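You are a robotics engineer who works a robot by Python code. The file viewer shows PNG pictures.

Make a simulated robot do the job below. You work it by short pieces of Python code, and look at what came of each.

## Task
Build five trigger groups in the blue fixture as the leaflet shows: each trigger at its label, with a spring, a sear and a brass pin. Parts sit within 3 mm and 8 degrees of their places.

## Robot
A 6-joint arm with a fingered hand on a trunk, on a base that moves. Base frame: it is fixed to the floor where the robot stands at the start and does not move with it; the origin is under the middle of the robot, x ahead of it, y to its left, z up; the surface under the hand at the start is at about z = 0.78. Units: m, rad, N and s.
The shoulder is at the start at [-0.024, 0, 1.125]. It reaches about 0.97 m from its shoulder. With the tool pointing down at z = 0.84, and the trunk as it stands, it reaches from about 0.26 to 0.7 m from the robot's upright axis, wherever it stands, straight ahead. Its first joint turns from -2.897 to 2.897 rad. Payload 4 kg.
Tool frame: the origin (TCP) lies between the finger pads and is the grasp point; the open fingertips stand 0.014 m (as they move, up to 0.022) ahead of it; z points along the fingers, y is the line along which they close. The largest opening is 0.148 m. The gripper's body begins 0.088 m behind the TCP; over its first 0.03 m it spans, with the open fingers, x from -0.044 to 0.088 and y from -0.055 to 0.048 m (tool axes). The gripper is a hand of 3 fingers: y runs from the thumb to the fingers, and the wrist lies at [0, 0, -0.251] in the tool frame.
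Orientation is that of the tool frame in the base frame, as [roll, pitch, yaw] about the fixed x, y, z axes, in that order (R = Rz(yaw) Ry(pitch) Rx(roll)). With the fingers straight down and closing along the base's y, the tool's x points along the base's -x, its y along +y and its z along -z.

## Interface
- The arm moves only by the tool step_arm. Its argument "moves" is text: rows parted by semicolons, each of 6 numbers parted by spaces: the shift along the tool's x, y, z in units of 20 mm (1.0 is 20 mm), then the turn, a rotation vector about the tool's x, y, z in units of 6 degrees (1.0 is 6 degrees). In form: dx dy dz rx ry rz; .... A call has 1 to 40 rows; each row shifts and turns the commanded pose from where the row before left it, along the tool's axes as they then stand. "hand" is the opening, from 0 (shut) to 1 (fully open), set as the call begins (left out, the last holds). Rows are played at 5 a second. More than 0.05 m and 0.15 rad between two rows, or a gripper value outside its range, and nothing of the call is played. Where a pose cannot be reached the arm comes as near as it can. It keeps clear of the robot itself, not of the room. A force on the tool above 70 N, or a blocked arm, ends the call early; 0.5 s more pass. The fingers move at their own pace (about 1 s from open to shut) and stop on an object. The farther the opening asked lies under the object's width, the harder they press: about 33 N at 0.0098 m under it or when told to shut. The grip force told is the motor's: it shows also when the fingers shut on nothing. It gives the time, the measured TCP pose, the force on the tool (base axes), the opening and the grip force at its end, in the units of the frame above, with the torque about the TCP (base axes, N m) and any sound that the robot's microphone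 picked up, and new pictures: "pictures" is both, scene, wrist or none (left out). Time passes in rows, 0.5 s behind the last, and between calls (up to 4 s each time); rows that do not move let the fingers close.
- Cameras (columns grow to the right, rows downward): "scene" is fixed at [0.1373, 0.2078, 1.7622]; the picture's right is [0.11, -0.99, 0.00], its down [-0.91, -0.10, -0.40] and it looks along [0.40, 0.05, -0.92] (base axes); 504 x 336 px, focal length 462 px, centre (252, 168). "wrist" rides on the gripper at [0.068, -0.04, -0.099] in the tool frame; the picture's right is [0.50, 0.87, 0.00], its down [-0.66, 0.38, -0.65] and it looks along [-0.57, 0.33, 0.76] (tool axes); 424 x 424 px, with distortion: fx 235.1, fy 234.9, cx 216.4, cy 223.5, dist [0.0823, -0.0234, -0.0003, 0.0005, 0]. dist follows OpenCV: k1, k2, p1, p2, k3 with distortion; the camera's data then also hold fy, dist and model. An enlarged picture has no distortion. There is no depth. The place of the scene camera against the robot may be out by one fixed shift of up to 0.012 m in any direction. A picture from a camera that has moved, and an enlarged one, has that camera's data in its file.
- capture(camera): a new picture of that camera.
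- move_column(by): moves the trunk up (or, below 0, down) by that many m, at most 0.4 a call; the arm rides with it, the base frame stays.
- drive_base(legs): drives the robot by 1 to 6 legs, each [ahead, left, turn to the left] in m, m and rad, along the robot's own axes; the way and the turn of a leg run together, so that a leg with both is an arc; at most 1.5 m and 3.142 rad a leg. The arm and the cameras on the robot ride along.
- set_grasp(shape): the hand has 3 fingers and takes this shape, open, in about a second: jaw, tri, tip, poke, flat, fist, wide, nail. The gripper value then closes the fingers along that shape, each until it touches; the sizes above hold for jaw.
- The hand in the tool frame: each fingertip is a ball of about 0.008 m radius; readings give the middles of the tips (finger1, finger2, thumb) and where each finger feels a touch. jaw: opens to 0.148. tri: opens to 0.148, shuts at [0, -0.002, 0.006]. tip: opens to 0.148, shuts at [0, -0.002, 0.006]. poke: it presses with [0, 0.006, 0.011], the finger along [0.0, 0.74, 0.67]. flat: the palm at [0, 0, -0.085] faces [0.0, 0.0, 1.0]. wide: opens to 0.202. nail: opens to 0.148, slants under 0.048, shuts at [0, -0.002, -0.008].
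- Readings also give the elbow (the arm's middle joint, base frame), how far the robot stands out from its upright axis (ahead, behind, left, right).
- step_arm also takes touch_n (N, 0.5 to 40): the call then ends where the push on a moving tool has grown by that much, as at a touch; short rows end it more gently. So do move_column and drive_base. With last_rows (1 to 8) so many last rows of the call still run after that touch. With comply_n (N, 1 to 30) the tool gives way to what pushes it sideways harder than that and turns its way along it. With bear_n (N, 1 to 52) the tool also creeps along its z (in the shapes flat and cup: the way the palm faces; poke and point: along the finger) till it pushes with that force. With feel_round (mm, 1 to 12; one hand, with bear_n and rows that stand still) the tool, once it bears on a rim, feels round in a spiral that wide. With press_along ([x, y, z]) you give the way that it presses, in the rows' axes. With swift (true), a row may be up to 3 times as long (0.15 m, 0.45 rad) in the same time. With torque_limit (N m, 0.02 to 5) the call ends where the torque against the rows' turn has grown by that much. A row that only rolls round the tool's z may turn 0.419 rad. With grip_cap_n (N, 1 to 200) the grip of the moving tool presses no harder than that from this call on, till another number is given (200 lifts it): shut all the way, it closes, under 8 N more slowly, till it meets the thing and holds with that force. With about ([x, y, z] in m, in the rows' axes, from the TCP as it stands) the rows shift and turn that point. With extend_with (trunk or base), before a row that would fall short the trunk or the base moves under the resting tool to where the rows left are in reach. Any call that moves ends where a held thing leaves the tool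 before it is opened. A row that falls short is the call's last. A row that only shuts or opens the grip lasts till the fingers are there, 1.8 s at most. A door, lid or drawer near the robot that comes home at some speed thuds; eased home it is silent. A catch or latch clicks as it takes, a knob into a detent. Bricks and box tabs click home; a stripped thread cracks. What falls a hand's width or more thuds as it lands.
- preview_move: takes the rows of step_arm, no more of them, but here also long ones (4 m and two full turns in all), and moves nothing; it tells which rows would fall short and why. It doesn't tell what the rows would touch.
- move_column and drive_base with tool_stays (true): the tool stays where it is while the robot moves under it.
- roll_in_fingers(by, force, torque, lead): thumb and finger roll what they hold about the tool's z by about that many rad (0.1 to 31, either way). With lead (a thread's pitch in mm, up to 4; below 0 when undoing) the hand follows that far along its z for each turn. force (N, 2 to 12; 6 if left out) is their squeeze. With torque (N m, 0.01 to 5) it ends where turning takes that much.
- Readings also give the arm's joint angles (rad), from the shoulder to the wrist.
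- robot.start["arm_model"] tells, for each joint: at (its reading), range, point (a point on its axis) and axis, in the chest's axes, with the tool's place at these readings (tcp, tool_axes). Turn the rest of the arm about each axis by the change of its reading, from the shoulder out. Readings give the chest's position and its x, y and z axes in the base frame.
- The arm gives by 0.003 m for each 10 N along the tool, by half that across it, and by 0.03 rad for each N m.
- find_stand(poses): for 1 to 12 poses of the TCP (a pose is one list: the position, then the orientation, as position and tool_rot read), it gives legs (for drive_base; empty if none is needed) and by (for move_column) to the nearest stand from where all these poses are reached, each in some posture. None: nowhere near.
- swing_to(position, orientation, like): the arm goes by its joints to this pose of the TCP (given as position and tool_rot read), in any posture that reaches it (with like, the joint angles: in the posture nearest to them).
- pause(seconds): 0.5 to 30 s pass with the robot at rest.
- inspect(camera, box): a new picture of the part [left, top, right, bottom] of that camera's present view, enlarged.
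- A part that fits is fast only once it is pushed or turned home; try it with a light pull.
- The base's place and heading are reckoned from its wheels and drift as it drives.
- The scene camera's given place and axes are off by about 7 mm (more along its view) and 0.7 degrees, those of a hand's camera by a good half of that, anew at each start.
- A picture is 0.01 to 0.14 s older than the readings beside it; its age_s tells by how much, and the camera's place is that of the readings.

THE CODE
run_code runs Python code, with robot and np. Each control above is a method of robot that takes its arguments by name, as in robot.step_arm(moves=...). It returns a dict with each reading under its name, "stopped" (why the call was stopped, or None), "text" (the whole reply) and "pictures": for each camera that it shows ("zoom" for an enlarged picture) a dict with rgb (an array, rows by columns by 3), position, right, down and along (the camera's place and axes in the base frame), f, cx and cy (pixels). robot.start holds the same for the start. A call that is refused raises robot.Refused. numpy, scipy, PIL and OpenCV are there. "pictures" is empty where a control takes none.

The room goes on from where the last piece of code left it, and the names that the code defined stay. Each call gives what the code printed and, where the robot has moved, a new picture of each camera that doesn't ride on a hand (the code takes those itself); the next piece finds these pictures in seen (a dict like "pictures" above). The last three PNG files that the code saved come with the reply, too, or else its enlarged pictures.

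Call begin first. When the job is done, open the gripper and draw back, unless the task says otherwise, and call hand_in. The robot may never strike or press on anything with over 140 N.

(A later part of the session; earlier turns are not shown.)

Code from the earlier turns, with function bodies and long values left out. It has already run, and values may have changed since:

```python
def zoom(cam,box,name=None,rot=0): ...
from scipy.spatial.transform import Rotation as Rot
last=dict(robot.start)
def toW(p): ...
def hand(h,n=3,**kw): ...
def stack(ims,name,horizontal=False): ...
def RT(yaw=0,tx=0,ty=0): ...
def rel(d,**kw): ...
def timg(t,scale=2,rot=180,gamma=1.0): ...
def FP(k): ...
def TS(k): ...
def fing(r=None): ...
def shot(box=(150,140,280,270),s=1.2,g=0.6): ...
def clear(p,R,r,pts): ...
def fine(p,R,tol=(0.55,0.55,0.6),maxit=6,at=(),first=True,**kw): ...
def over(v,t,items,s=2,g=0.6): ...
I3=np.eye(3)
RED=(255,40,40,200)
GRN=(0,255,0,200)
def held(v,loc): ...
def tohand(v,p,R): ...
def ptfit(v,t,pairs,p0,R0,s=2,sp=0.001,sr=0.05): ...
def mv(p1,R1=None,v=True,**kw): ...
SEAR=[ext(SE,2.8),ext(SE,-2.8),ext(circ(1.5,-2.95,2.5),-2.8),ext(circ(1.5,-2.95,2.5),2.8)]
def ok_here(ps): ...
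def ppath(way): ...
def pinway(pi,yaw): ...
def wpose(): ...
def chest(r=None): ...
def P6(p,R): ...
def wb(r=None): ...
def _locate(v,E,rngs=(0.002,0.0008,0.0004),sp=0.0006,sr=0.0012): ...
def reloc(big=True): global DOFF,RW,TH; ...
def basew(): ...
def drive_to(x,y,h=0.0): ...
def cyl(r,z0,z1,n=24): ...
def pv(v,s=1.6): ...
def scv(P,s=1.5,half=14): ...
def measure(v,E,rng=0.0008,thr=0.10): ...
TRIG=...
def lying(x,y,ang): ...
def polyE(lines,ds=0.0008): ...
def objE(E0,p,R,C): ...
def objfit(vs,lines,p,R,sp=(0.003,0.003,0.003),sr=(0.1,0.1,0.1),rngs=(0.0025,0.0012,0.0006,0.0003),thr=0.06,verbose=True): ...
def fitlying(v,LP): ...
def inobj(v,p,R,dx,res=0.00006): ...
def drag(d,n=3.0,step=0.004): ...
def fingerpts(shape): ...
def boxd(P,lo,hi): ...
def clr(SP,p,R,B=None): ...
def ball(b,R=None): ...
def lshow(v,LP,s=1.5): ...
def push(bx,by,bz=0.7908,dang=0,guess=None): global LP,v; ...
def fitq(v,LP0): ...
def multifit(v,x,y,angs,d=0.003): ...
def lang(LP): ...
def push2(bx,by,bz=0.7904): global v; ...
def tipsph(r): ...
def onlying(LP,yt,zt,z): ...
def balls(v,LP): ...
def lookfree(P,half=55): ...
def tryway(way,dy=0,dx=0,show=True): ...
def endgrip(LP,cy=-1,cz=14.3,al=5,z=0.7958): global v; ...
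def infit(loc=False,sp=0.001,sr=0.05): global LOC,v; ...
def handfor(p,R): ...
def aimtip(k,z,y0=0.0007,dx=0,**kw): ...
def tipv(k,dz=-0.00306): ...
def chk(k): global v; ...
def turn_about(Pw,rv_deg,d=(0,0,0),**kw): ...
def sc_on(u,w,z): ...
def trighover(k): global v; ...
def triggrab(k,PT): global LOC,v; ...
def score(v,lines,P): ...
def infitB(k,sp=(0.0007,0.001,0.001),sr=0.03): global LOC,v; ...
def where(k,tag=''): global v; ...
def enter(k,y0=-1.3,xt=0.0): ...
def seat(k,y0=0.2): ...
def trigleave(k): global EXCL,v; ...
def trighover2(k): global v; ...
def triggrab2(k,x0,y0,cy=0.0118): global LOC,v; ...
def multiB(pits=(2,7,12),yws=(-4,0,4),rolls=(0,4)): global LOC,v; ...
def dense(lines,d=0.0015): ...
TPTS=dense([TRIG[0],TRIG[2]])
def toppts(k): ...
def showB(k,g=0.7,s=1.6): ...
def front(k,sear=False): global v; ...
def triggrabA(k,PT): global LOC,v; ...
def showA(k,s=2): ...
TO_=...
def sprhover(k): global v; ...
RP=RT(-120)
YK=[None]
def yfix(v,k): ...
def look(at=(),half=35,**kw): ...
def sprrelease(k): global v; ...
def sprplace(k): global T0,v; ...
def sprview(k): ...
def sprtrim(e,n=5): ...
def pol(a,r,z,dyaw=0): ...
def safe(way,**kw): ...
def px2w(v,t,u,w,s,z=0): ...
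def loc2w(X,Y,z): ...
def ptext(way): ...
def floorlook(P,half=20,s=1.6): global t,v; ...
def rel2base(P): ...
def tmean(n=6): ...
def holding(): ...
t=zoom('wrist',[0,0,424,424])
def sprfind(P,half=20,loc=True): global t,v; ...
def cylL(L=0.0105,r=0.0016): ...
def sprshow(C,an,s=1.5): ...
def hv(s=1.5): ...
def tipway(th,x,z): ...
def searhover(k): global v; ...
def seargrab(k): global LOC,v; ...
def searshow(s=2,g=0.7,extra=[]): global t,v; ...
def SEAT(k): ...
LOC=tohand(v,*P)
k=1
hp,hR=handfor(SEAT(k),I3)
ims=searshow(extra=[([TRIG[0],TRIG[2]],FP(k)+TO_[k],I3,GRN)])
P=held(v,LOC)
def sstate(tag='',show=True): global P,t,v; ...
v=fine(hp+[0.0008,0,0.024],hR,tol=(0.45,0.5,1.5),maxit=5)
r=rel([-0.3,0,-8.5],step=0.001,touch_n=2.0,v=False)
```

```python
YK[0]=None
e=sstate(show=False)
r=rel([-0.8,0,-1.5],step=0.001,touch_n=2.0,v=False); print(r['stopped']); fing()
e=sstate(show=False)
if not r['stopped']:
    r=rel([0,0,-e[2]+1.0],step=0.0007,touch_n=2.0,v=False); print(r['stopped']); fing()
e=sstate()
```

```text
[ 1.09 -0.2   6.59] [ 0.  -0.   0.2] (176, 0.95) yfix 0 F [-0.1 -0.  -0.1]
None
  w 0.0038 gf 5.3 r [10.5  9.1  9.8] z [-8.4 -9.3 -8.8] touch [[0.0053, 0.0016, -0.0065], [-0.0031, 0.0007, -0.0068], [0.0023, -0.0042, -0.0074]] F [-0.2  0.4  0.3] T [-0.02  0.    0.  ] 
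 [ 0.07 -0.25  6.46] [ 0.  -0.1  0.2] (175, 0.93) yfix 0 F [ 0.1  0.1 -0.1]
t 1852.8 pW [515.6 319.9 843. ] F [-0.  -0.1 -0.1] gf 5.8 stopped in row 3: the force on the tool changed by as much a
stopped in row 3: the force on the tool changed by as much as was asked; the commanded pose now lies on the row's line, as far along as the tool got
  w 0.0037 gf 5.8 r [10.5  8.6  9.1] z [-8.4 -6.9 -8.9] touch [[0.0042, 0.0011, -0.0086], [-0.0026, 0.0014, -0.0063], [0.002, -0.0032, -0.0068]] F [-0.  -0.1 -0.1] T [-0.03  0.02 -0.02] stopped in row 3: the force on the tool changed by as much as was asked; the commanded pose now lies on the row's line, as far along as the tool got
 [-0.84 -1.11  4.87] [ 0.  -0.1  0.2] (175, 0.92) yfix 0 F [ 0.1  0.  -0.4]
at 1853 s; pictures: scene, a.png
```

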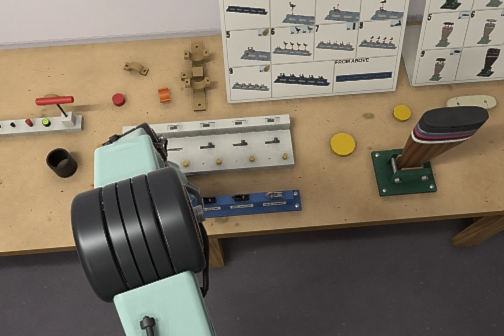

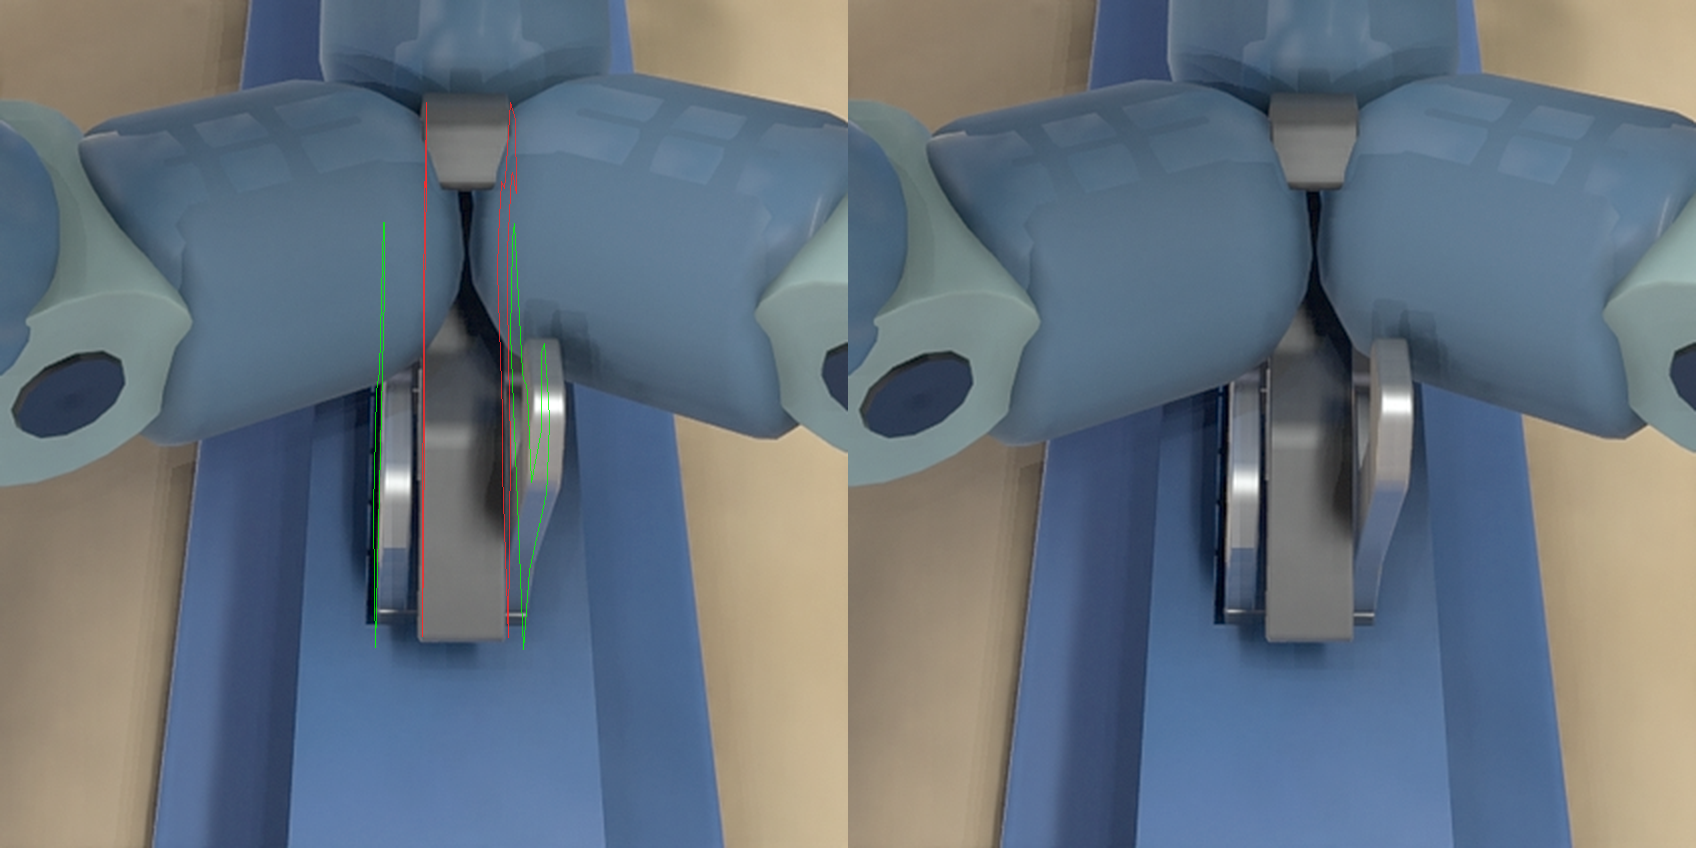

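```python
r=rel([0.9,0.9,-0.3],step=0.001,v=False); fing()
e=sstate(show=False)
r=rel([-e[0]*0.7+0.1,-e[1]*0.7,-2.0],step=0.0007,touch_n=2.5,v=False); print(r['stopped']); fing()
e=sstate()
```

```text
w 0.0038 gf 5.9 r [10.5  8.6  9.1] z [-8.4 -6.9 -8.9] touch [[0.0055, 0.0006, -0.0066], [-0.003, 0.0013, -0.0062], [0.002, -0.0036, -0.0069]] F [-0.2 -0.3 -0.4] T [-0.02 -0.03 -0.02] 
 [1.34 0.8  5.31] [0.  0.  0.2] (166, 0.97) yfix 0 F [ 0.  -0.1  0.2]
t 1855.5 pW [515.2 320.3 843.3] F [0.2 0.8 1.1] gf 7.4 stopped in row 3: the force on the tool changed by as much a
stopped in row 3: the force on the tool changed by as much as was asked; the commanded pose now lies on the row's line, as far along as the tool got
  w 0.0038 gf 7.4 r [10.5  8.8  9.1] z [-8.4 -8.9 -8.9] touch [[0.0047, 0.0009, -0.0073], [-0.0036, 0.0014, -0.0057], [0.0022, -0.004, -0.0062]] F [0.2 0.8 1.1] T [-0.02 -0.03 -0.03] stopped in row 3: the force on the tool changed by as much as was asked; the commanded pose now lies on the row's line, as far along as the tool got
 [0.21 0.51 4.91] [ 0.  -0.1  0.2] (167, 0.93) yfix 0 F [-0.5 -0.1  1.1]
at 1856 s; pictures: scene, a.png
```

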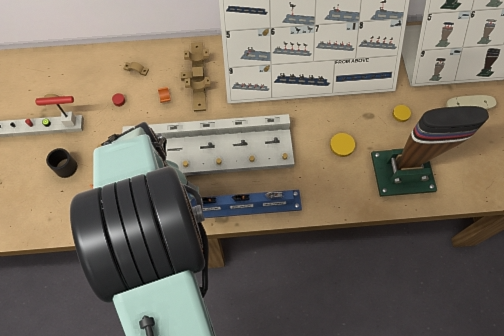

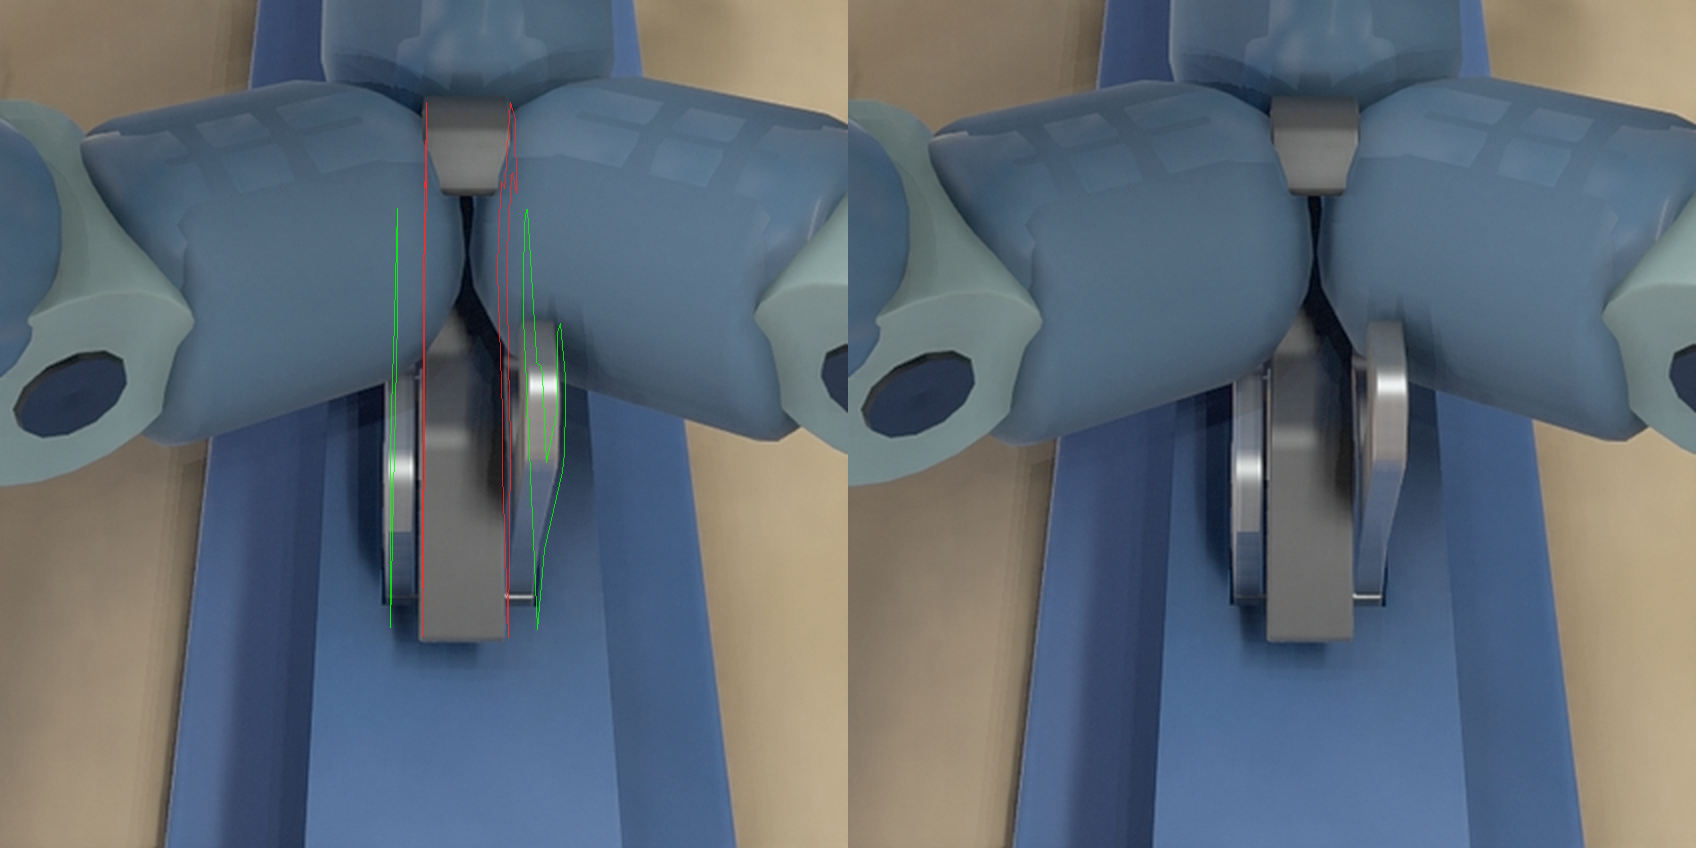

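```python
hand(0.09,n=4); fing()
v=look(verbose=False); t=zoom('wrist',[160,130,270,240]); v['tiles'].append(t)
ims=[over(v,t,[(SEAR[:2],SEAT(k),I3,RED),([TRIG[0],TRIG[2]],FP(k)+TO_[k],I3,GRN)],s=2,g=0.7),timg(t,2,gamma=0.7)]
stack(ims,'a.png',True)
```

```text
w 0.0133 gf 0.0 r [15.5 14.4 14.8] z [-8.7 -7.9 -8.5] touch None F [-0.1 -0.   0.1] T [ 0.01 -0.02  0.03]
at 1858 s; pictures: scene, a.png
```

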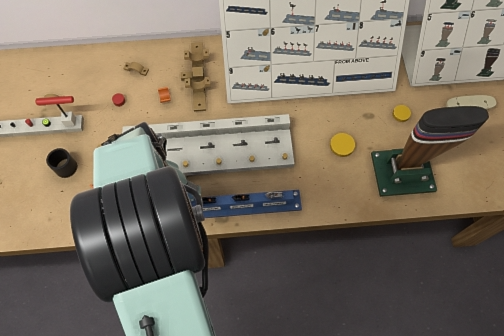

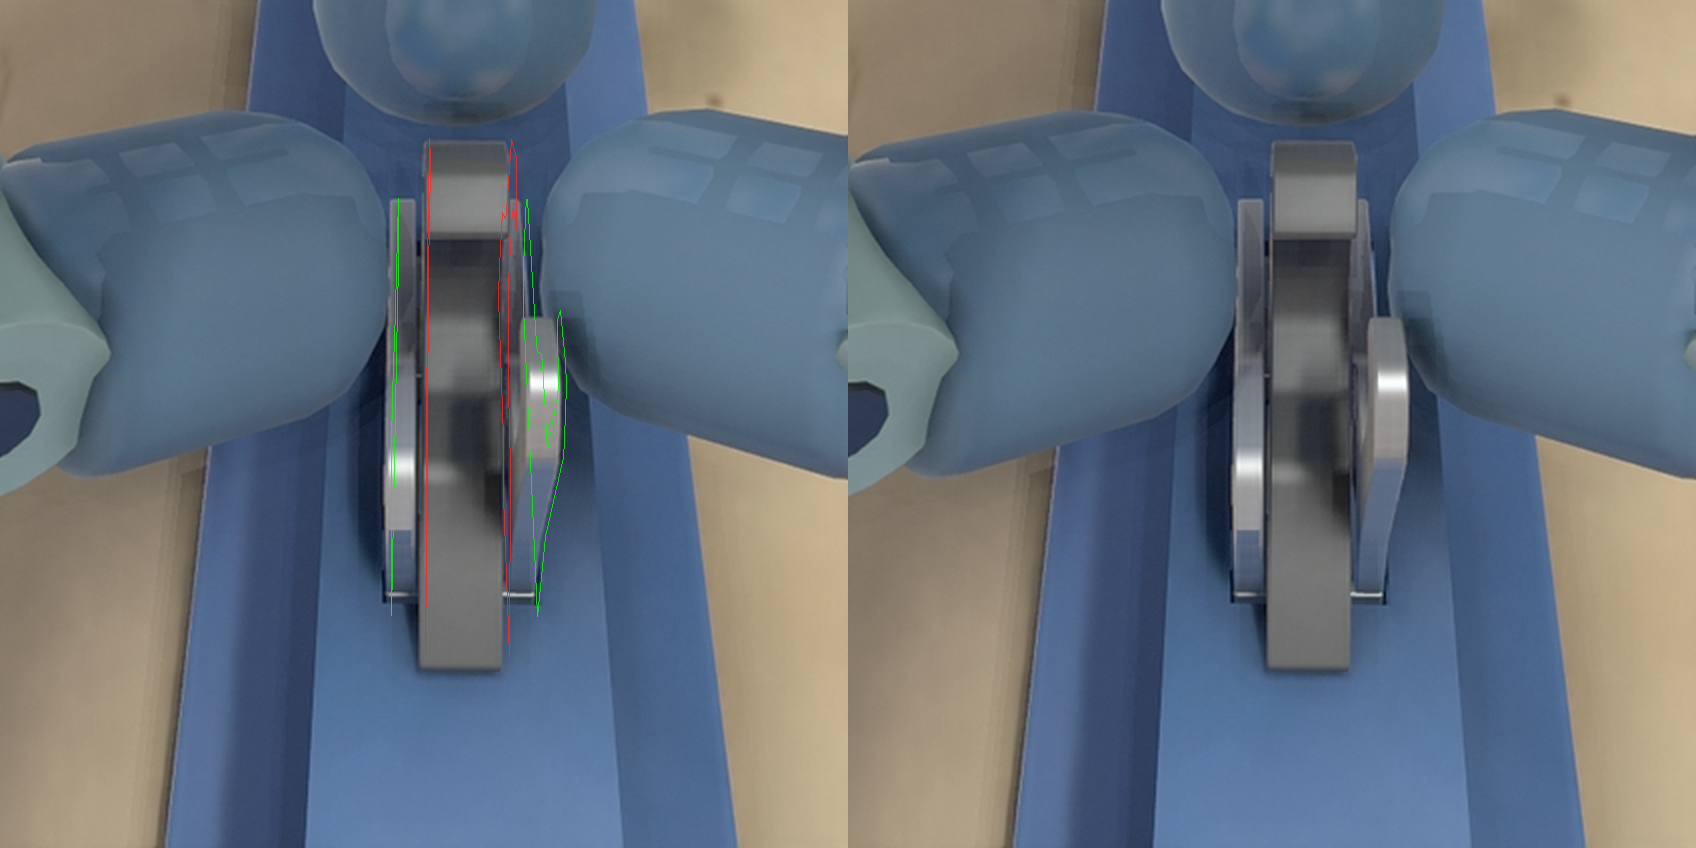

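```python
p,R=wpose()
def allpts(k,sear=True):
    a=[TPTS+FP(k)+TO_[k]]
    if sear: a.append(np.vstack([np.linspace(L[i],L[i+1],4) for L in SEAR[:2] for i in range(len(L)-1)])+SEAT(k))
    return np.vstack(a)
for dz in (0,3,6,9,12,16,20):
    print(dz,[clear(p+[0,0,dz/1000],R,r_,allpts(k)).tolist() for r_ in (15,18)],clear(p+[0,0,dz/1000],R,18,TPTS+FP(k+1)+TO_[k+1]))
```

```text
0 [[3.7, 5.5, -1.6], [6.7, 8.5, -0.1]] [51.6 10.6 48.2]
3 [[3.6, 6.0, -1.4], [6.6, 8.9, -0.2]] [51.7 12.8 48.3]
6 [[4.4, 7.5, -0.4], [7.0, 10.1, 0.1]] [52.  15.  48.6]
9 [[6.3, 9.7, 0.3], [8.5, 11.9, 1.8]] [52.4 17.2 49. ]
12 [[8.2, 12.0, 2.9], [10.4, 14.1, 3.7]] [52.9 19.4 49.5]
16 [[11.0, 15.1, 6.4], [13.1, 17.2, 7.1]] [53.9 22.7 50.5]
20 [[13.8, 18.5, 10.1], [15.8, 20.3, 10.6]] [55.1 26.1 51.8]
at 1858 s; pictures: none, as the robot has not moved
```

```python
def searleave():
    hand(0.13,n=2); rel([0,-1.5,1],v=False); 
    r=rel([0,0,20],step=0.003,touch_n=2.5,v=False); fing()
    if r['stopped']: raise RuntimeError('touch on leaving')
    p=wpose()[0]; mv([p[0],p[1],0.89],RP,v=False); hand(0.35,n=2)
def searfront(k):
    global v
    mv(FP(k)+[0.03,0.005,0.056],RT(-30,0,-12),v=False); v=look(at=[FP(k)+[0,0.004,0.013]],half=42,verbose=False)
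    Pt=objfit(v,[TRIG[0][1:-1],TRIG[4]],FP(k)+TO_[k],I3,sp=(0.0004,0.002,0.001),sr=(0.05,0.01,0.02),verbose=False)
    Ps=objfit(v,[SEAR[1][3:13],SEAR[0][3:10]],SEAT(k),I3,sp=(0.0004,0.002,0.002),sr=(0.1,0.01,0.02),verbose=False)
    print(k,v['q'],'trig',np.round((Pt[0]-FP(k))*1000,2),np.round(np.degrees(Rot.from_matrix(Pt[1]).as_rotvec()),1),'sear rel trig',np.round((Ps[0]-Pt[0])*1000,2),np.round(np.degrees(Rot.from_matrix(Ps[1]).as_rotvec()),1))
    FIT[k]=(Pt,Ps)
    return [over(v,v['tiles'][-1],[([TRIG[0],TRIG[4]],*Pt,GRN),(SEAR[:2],*Ps,RED)],s=2,g=0.6),timg(v['tiles'][-1],2,gamma=0.6)]
FIT={}
searleave()
print(clear(FP(k)+[0.03,0.005,0.056],RT(-30,0,-12),36,allpts(k)), last['width'])
fing()
```

```text
w 0.0178 gf 0.0 r [17.1 16.9 17.8] z [-7.5 -8.2 -8.6] touch None F [-0.  -0.2  0.3] T [ 0.01 -0.   -0.01] 
[27.  67.3 31. ] 0.0503
  w 0.0503 gf 0.1 r [33.5 32.7 34.6] z [-6.5 -6.4 -6. ] touch None F [ 0.1 -0.1 -0.1] T [-0.02 -0.01  0.  ]
at 1863 s; pictures: scene
```

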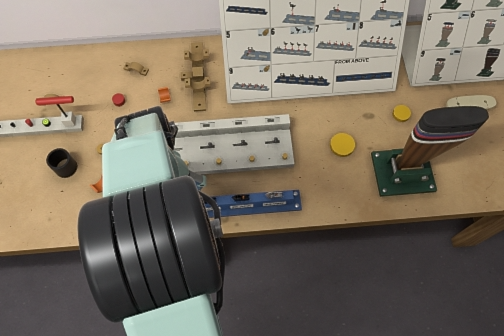

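```python
ims=searfront(1); stack(ims,'a.png',True)
```

```text
1 (478, 0.92) trig [-0.05  0.53  0.58] [-0.5 -0.1  0. ] sear rel trig [-0.32  6.95  9.21] [-2.4  0.2  0. ]
at 1867 s; pictures: scene, a.png
```

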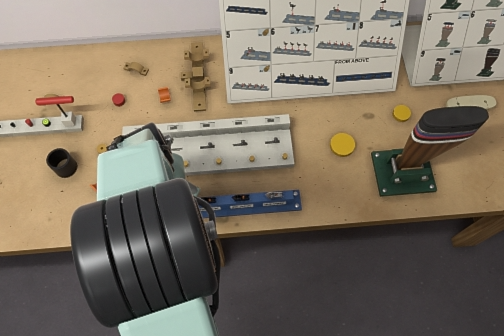

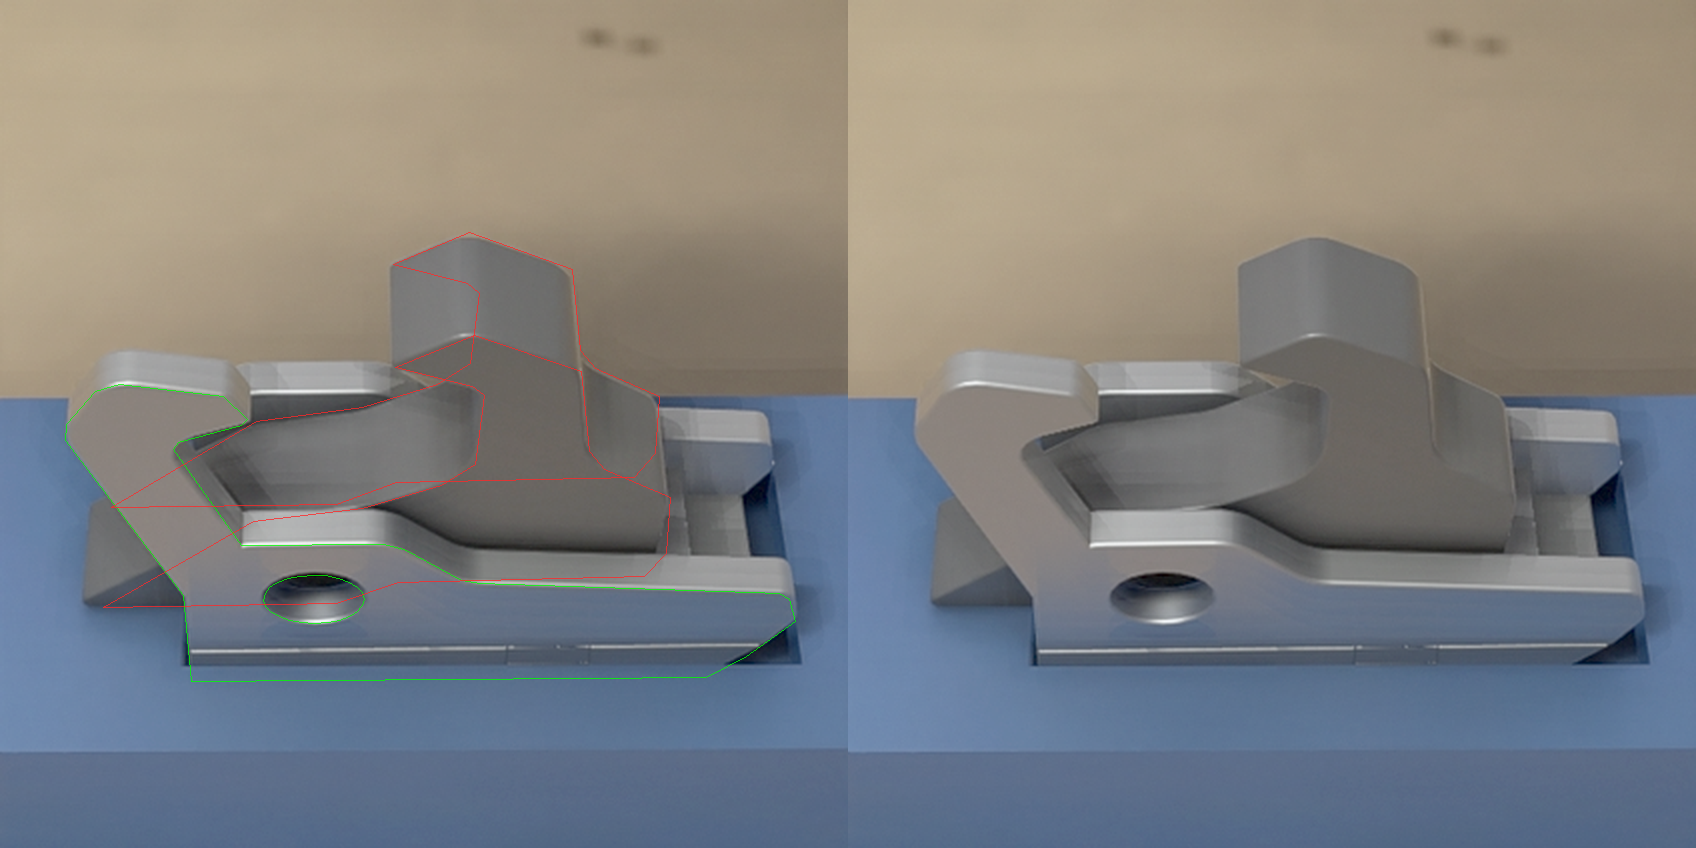

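```python
print(TO_)
if 0 not in TO_: TO_[0]=np.zeros(3)
ims=searfront(0); stack(ims,'a.png',True)
```

```text
{1: array([-0.0003,  0.0008,  0.    ]), 2: array([0.0001, 0.0004, 0.    ]), 3: array([0.0001, 0.0004, 0.    ]), 4: array([0.0004, 0.0006, 0.    ])}
0 (338, 0.89) trig [0.21 0.01 0.56] [-0.3 -0.2 -0.4] sear rel trig [-0.23  7.75  9.77] [-0.5  0.3 -0.2]
at 1868 s; pictures: scene, a.png
```

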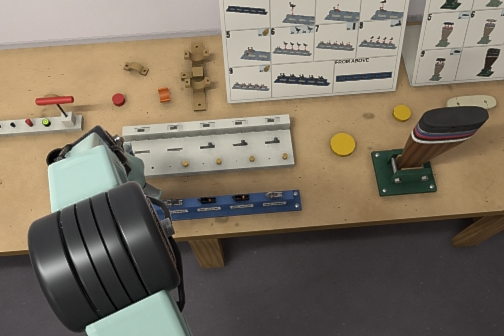

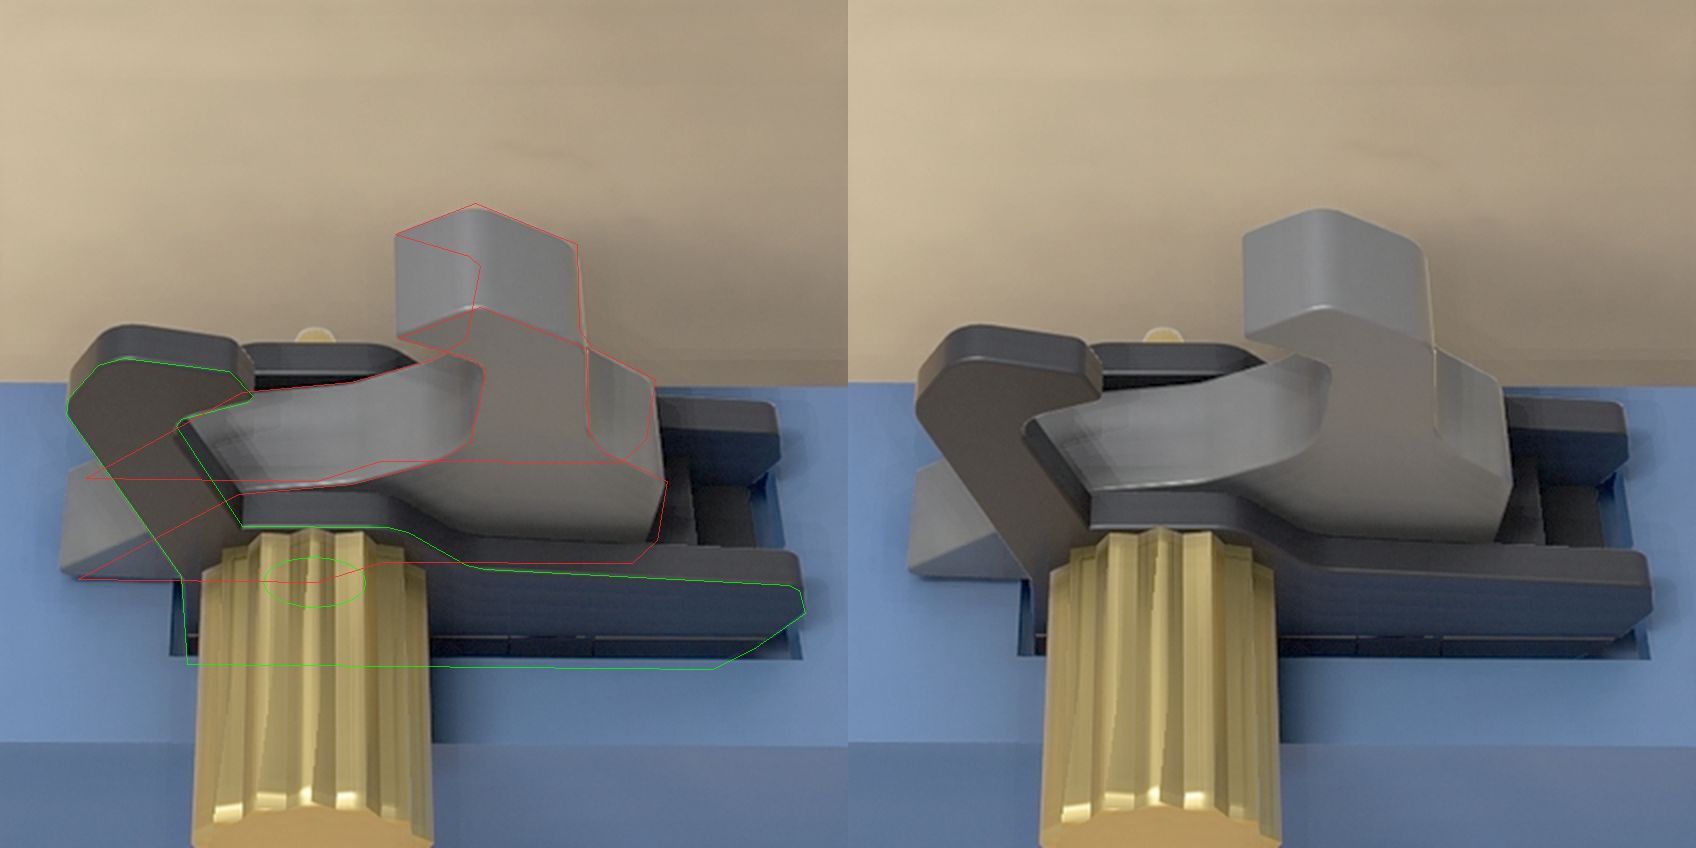

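```python
k=2
p=wpose()[0]; mv([p[0],p[1],0.895],wpose()[1],v=False)
mv([0.56,TS(2)[1],0.895],RP,v=False)
im=searhover(2); im.save('a.png'); fing()
```

```text
look: TCP [659.7  237.16 824.92] corr [ 0.4  0.2 -0.3 -1.3  0.1  0.5] edges (274, 0.95)
  w 0.0121 gf 0.1 r [13.8 13.7 13.8] z [-8.2 -7.2 -7.2] touch None F [ 0.  -0.3 -0.1] T [ 0.01 -0.03 -0.02]
at 1876 s; pictures: scene, a.png
```

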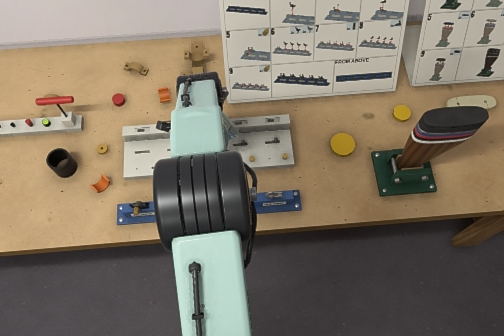

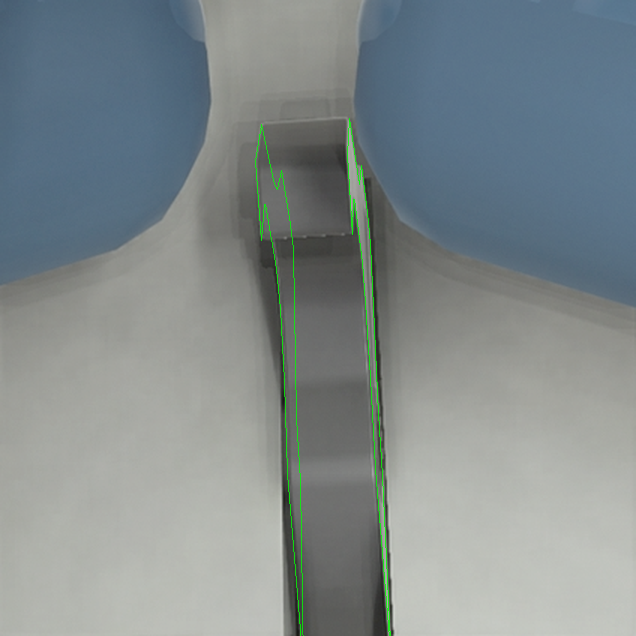

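```python
seargrab(2)
stack([shot()],'a.png')
```

```text
err [ 0.03  0.41 -0.98] [-1.9  3.5  6.2] 263 F [ 0.1 -0.7  0.1]
  err [-1.03  2.19  1.33] [-1.9  3.5  6.2] 255 F [-0.2 -0.1  0. ]
  err [-0.22  0.08  0.35] [-1.9  3.4  6.2] 249 F [ 0.1 -0.3 -0.3]
TCP-sear [-0.62 -8.42  6.35]
  w 0.005 gf 8.3 r [ 8.7  8.  10. ] z [-9.1 -8.3 -8.8] touch [[0.0053, 0.0007, -0.0098], [-0.0028, -0.0003, -0.0061], [0.0023, -0.0038, -0.0088]] F [-0.  -0.6 -0. ] T [ 0.01 -0.   -0.03] 
  w 0.005 gf 5.7 r [10.5  8.8 10.4] z [-8.6 -8.  -9.1] touch [[0.0053, 0.0007, -0.0105], [-0.003, 0.0006, -0.0086], [0.0021, -0.0037, -0.0089]] F [ 0.   0.1 -0.7] T [-0.01  0.02  0.01] 
  w 0.005 gf 5.5 r [10.5  8.8 10.4] z [-8.6 -8.  -9.1] touch [[0.0052, 0.0008, -0.0099], [-0.0025, 0.0011, -0.0079], [0.0024, -0.0032, -0.0095]] F [-0.3  1.   0. ] T [ 0.02  0.02 -0.03]
at 1888 s; pictures: scene, a.png
```

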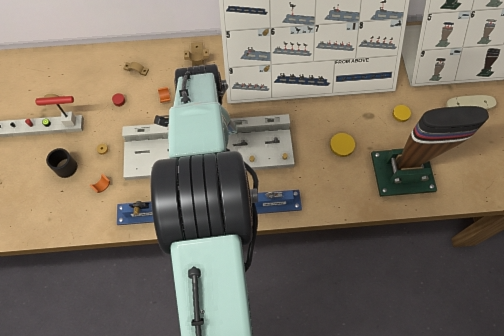

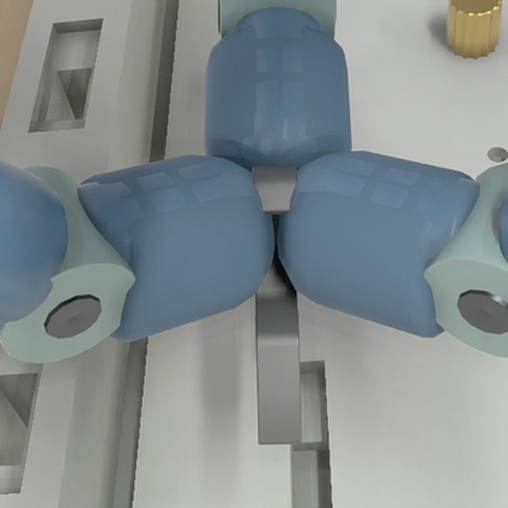

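```python
LOC1=(np.array([0.,0,0]),I3)
def searcarry(k):
    global LOC,v,t
    p,R=wpose(); mv([p[0],p[1],0.888],R,v=False,step=0.012)
    mv(SEAT(k)+[0,-0.0103,0.054],RP,v=False,step=0.015,astep=0.04); fing()
    v=look(verbose=False)
    LOC=tohand(v,v['pt']+np.array([-0.25,10.7,-4.0])/1000,Rot.from_rotvec([0.089,0,0]).as_matrix())
    ims=searshow(); stack(ims,'a.png',True)
    for q in last['touch']:
        if q is not None: print('touch rel TCP',np.round(v['Rt']@np.array(q)*1000,1))
    for q in last['fingertips']: print('tip',np.round(v['Rt']@np.array(q)*1000,1))
searcarry(2)
```

```text
w 0.0047 gf 5.4 r [10.5  8.9 10.4] z [-8.6 -8.8 -9.1] touch [[0.0053, 0.0014, -0.0104], [-0.0036, -0.0008, -0.01], [0.0025, -0.0039, -0.0092]] F [0.2 0.5 0.3] T [-0.03 -0.03  0.04] 
touch rel TCP [ 3.5  4.3 10.3]
touch rel TCP [-1.3 -2.3  9.1]
touch rel TCP [-2.8  4.1  9. ]
tip [9.1 5.3 8.6]
tip [-0.7 -8.9  8.8]
tip [-8.7  5.7  9.1]
at 1892 s; pictures: scene, a.png
```

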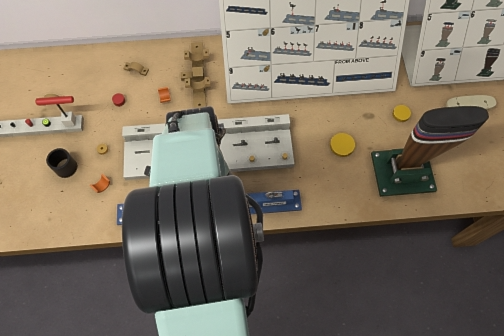

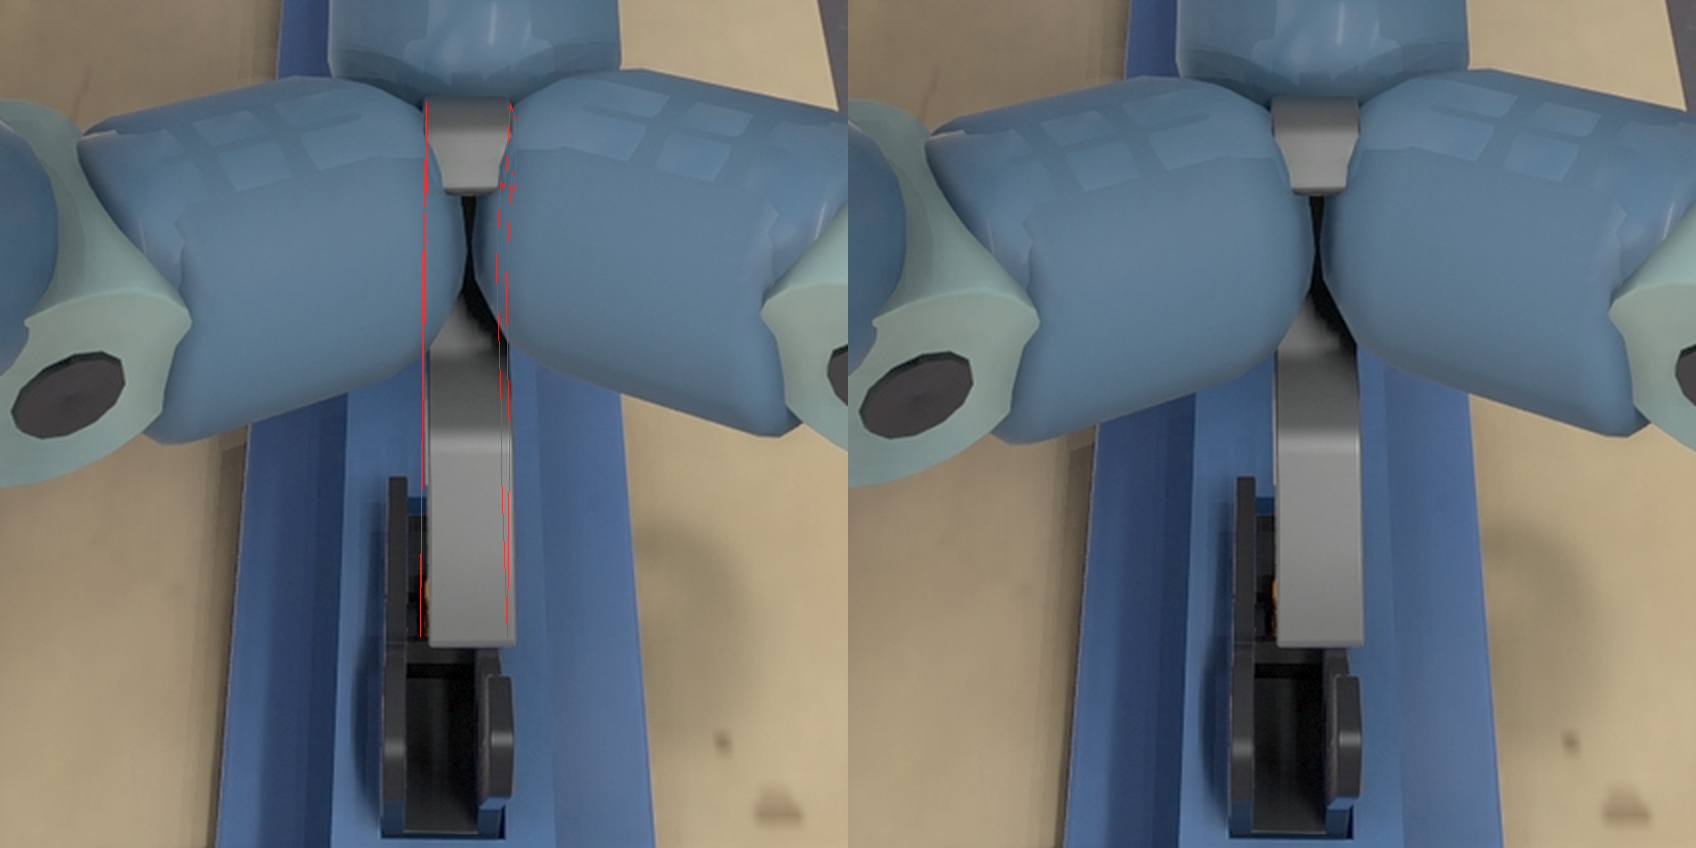

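```python
def searfit(pts):
    global LOC,hp,hR
    mod=[(2.8,-11,16.1),(-2.8,-11,16.1),(0,-2.4,16.4),(2.8,5.6,1.5),(-2.8,5.6,1.5),(2.8,14.5,-7.5),(-2.8,14.5,-7.5)]
    p0=v['pt']+np.array([-0.3,9.5,-5.3])/1000
    P=ptfit(v,t,list(zip(mod,pts)),p0,Rot.from_rotvec([0.08,0,0]).as_matrix(),sp=0.0002)
    LOC=tohand(v,*P); print(np.round((P[0]-v['pt'])*1000,2), np.round(np.degrees(Rot.from_matrix(P[1]).as_rotvec()),1))
    hp,hR=handfor(SEAT(k),I3)
def seardown():
    global v
    YK[0]=k
    mv(hp+[0.0007,0,0.045],hR,v=False,astep=0.03)
    v=fine(hp+[0.0007,0.0002,0.028],hR,tol=(0.45,0.55,1.5),maxit=6)
    e=sstate(show=False)
    if abs(e[0]-0.7)>0.6: print('x not ok'); sstate(); return
    r=mv(hp+[0.0006,0.0002,0.014],hR,step=0.002,touch_n=2.0,v=False); print(r['stopped'])
    e=sstate(); YK[0]=None
searfit([(426,96),(510,96),(470,193),(430,449),(512,449),(429,644),(515,644)])
seardown()
```

```text
shift [-0.22  0.86  0.43] turn deg [1.5 0.7 0.7] res 5.4
[-0.52 10.36 -4.87] [6.1 0.7 0.7]
  err [-0.3  -0.25 -1.92] [2.2 3.  3.8] 171 F [ 0.3  0.2 -0.2]
  err [-0.14 -0.22 -0.34] [2.8 3.4 4.1] 170 F [0.2 0.1 0. ]
 [ 0.49 -0.01 27.67] [0.2 0.2 0.2] (169, 0.94) yfix -0.05 F [ 0.2 -0.3 -0. ]
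None
 [ 1.46 -1.1  14.3 ] [0.1 0.2 0.2] (157, 0.97) yfix -0.05 F [ 0.  -0.3  0.2]
at 1898 s; pictures: scene, a.png
```

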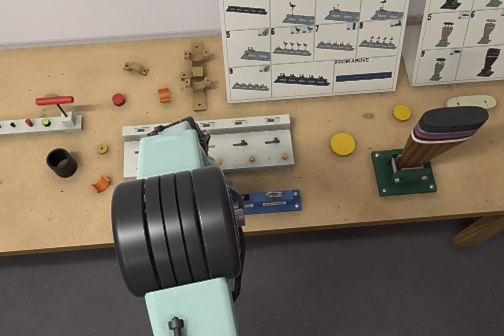

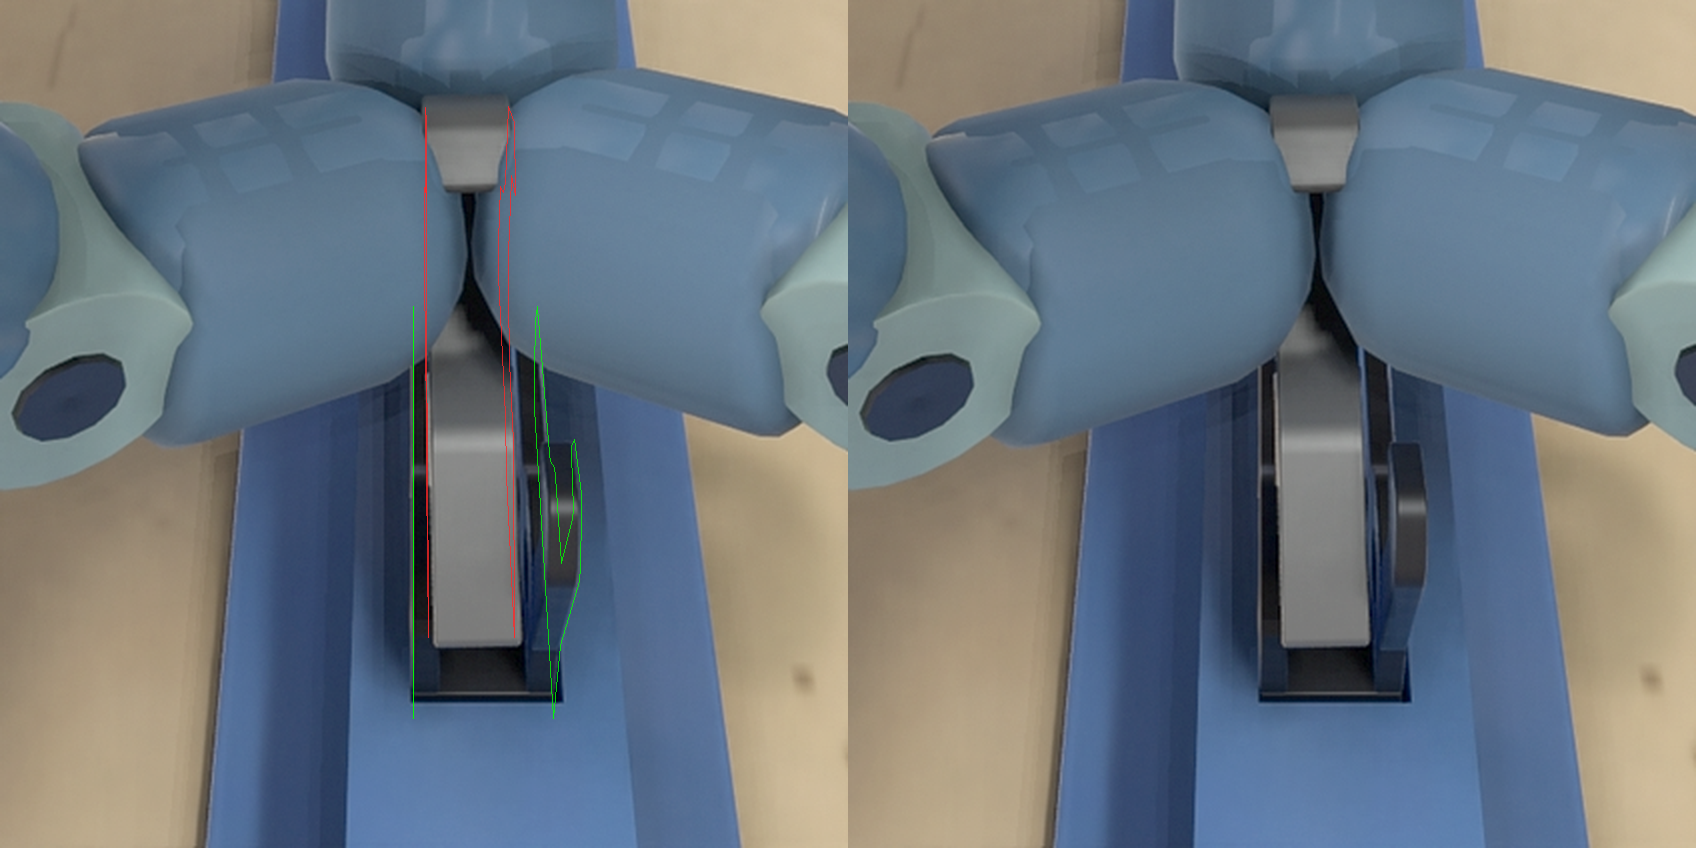

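```python
YK[0]=k
v=fine(hp+[0.0004,0.0003,0.0135],hR,tol=(0.4,0.55,1.2),maxit=6,first=False,touch_n=2.0)
e=sstate(); YK[0]=None
```

```text
err [ 1.14 -1.38  0.83] [2.5 3.3 4. ] 159 F [ 0.6 -0.1 -0.3]
  err [0.28 0.27 0.85] [2.3 3.3 4. ] 176 F [ 0.  -0.1 -0.1]
 [ 0.63  0.58 14.37] [0.1 0.2 0.2] (171, 0.97) yfix -0.05 F [ 0.5  0.  -0.5]
at 1901 s; pictures: scene, a.png
```

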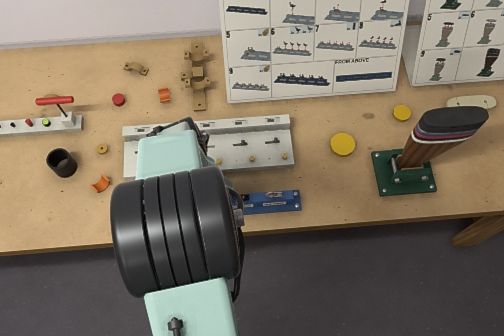

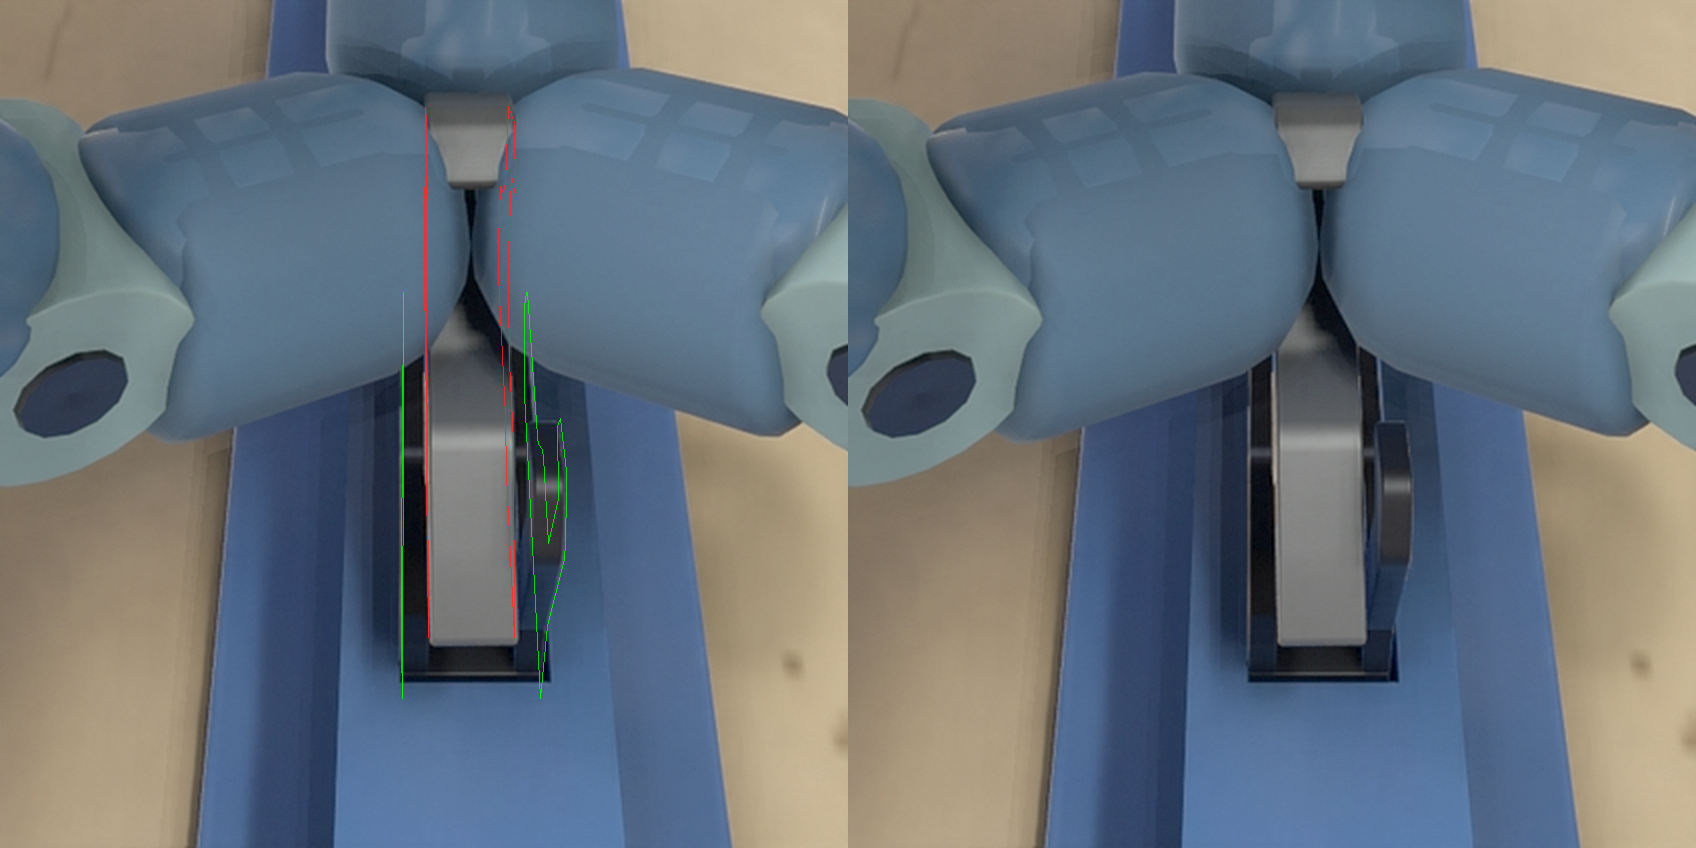

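```python
r=rel([-0.3,0,-8.5],step=0.001,touch_n=2.0,v=False); print(r['stopped']); fing()
e=sstate()
```

```text
None
  w 0.0054 gf 5.6 r [10.2  8.9 10.4] z [-8.4 -8.8 -9.1] touch [[0.0051, -0.0003, -0.0101], [-0.003, 0.0009, -0.0085], [0.0021, -0.0027, -0.0089]] F [-0.6 -0.4  0.6] T [0.   0.02 0.  ] 
 [0.92 0.59 5.68] [0.1 0.2 0.2] (148, 0.97) yfix 0 F [-0.3 -0.1 -0.3]
at 1903 s; pictures: scene, a.png
```

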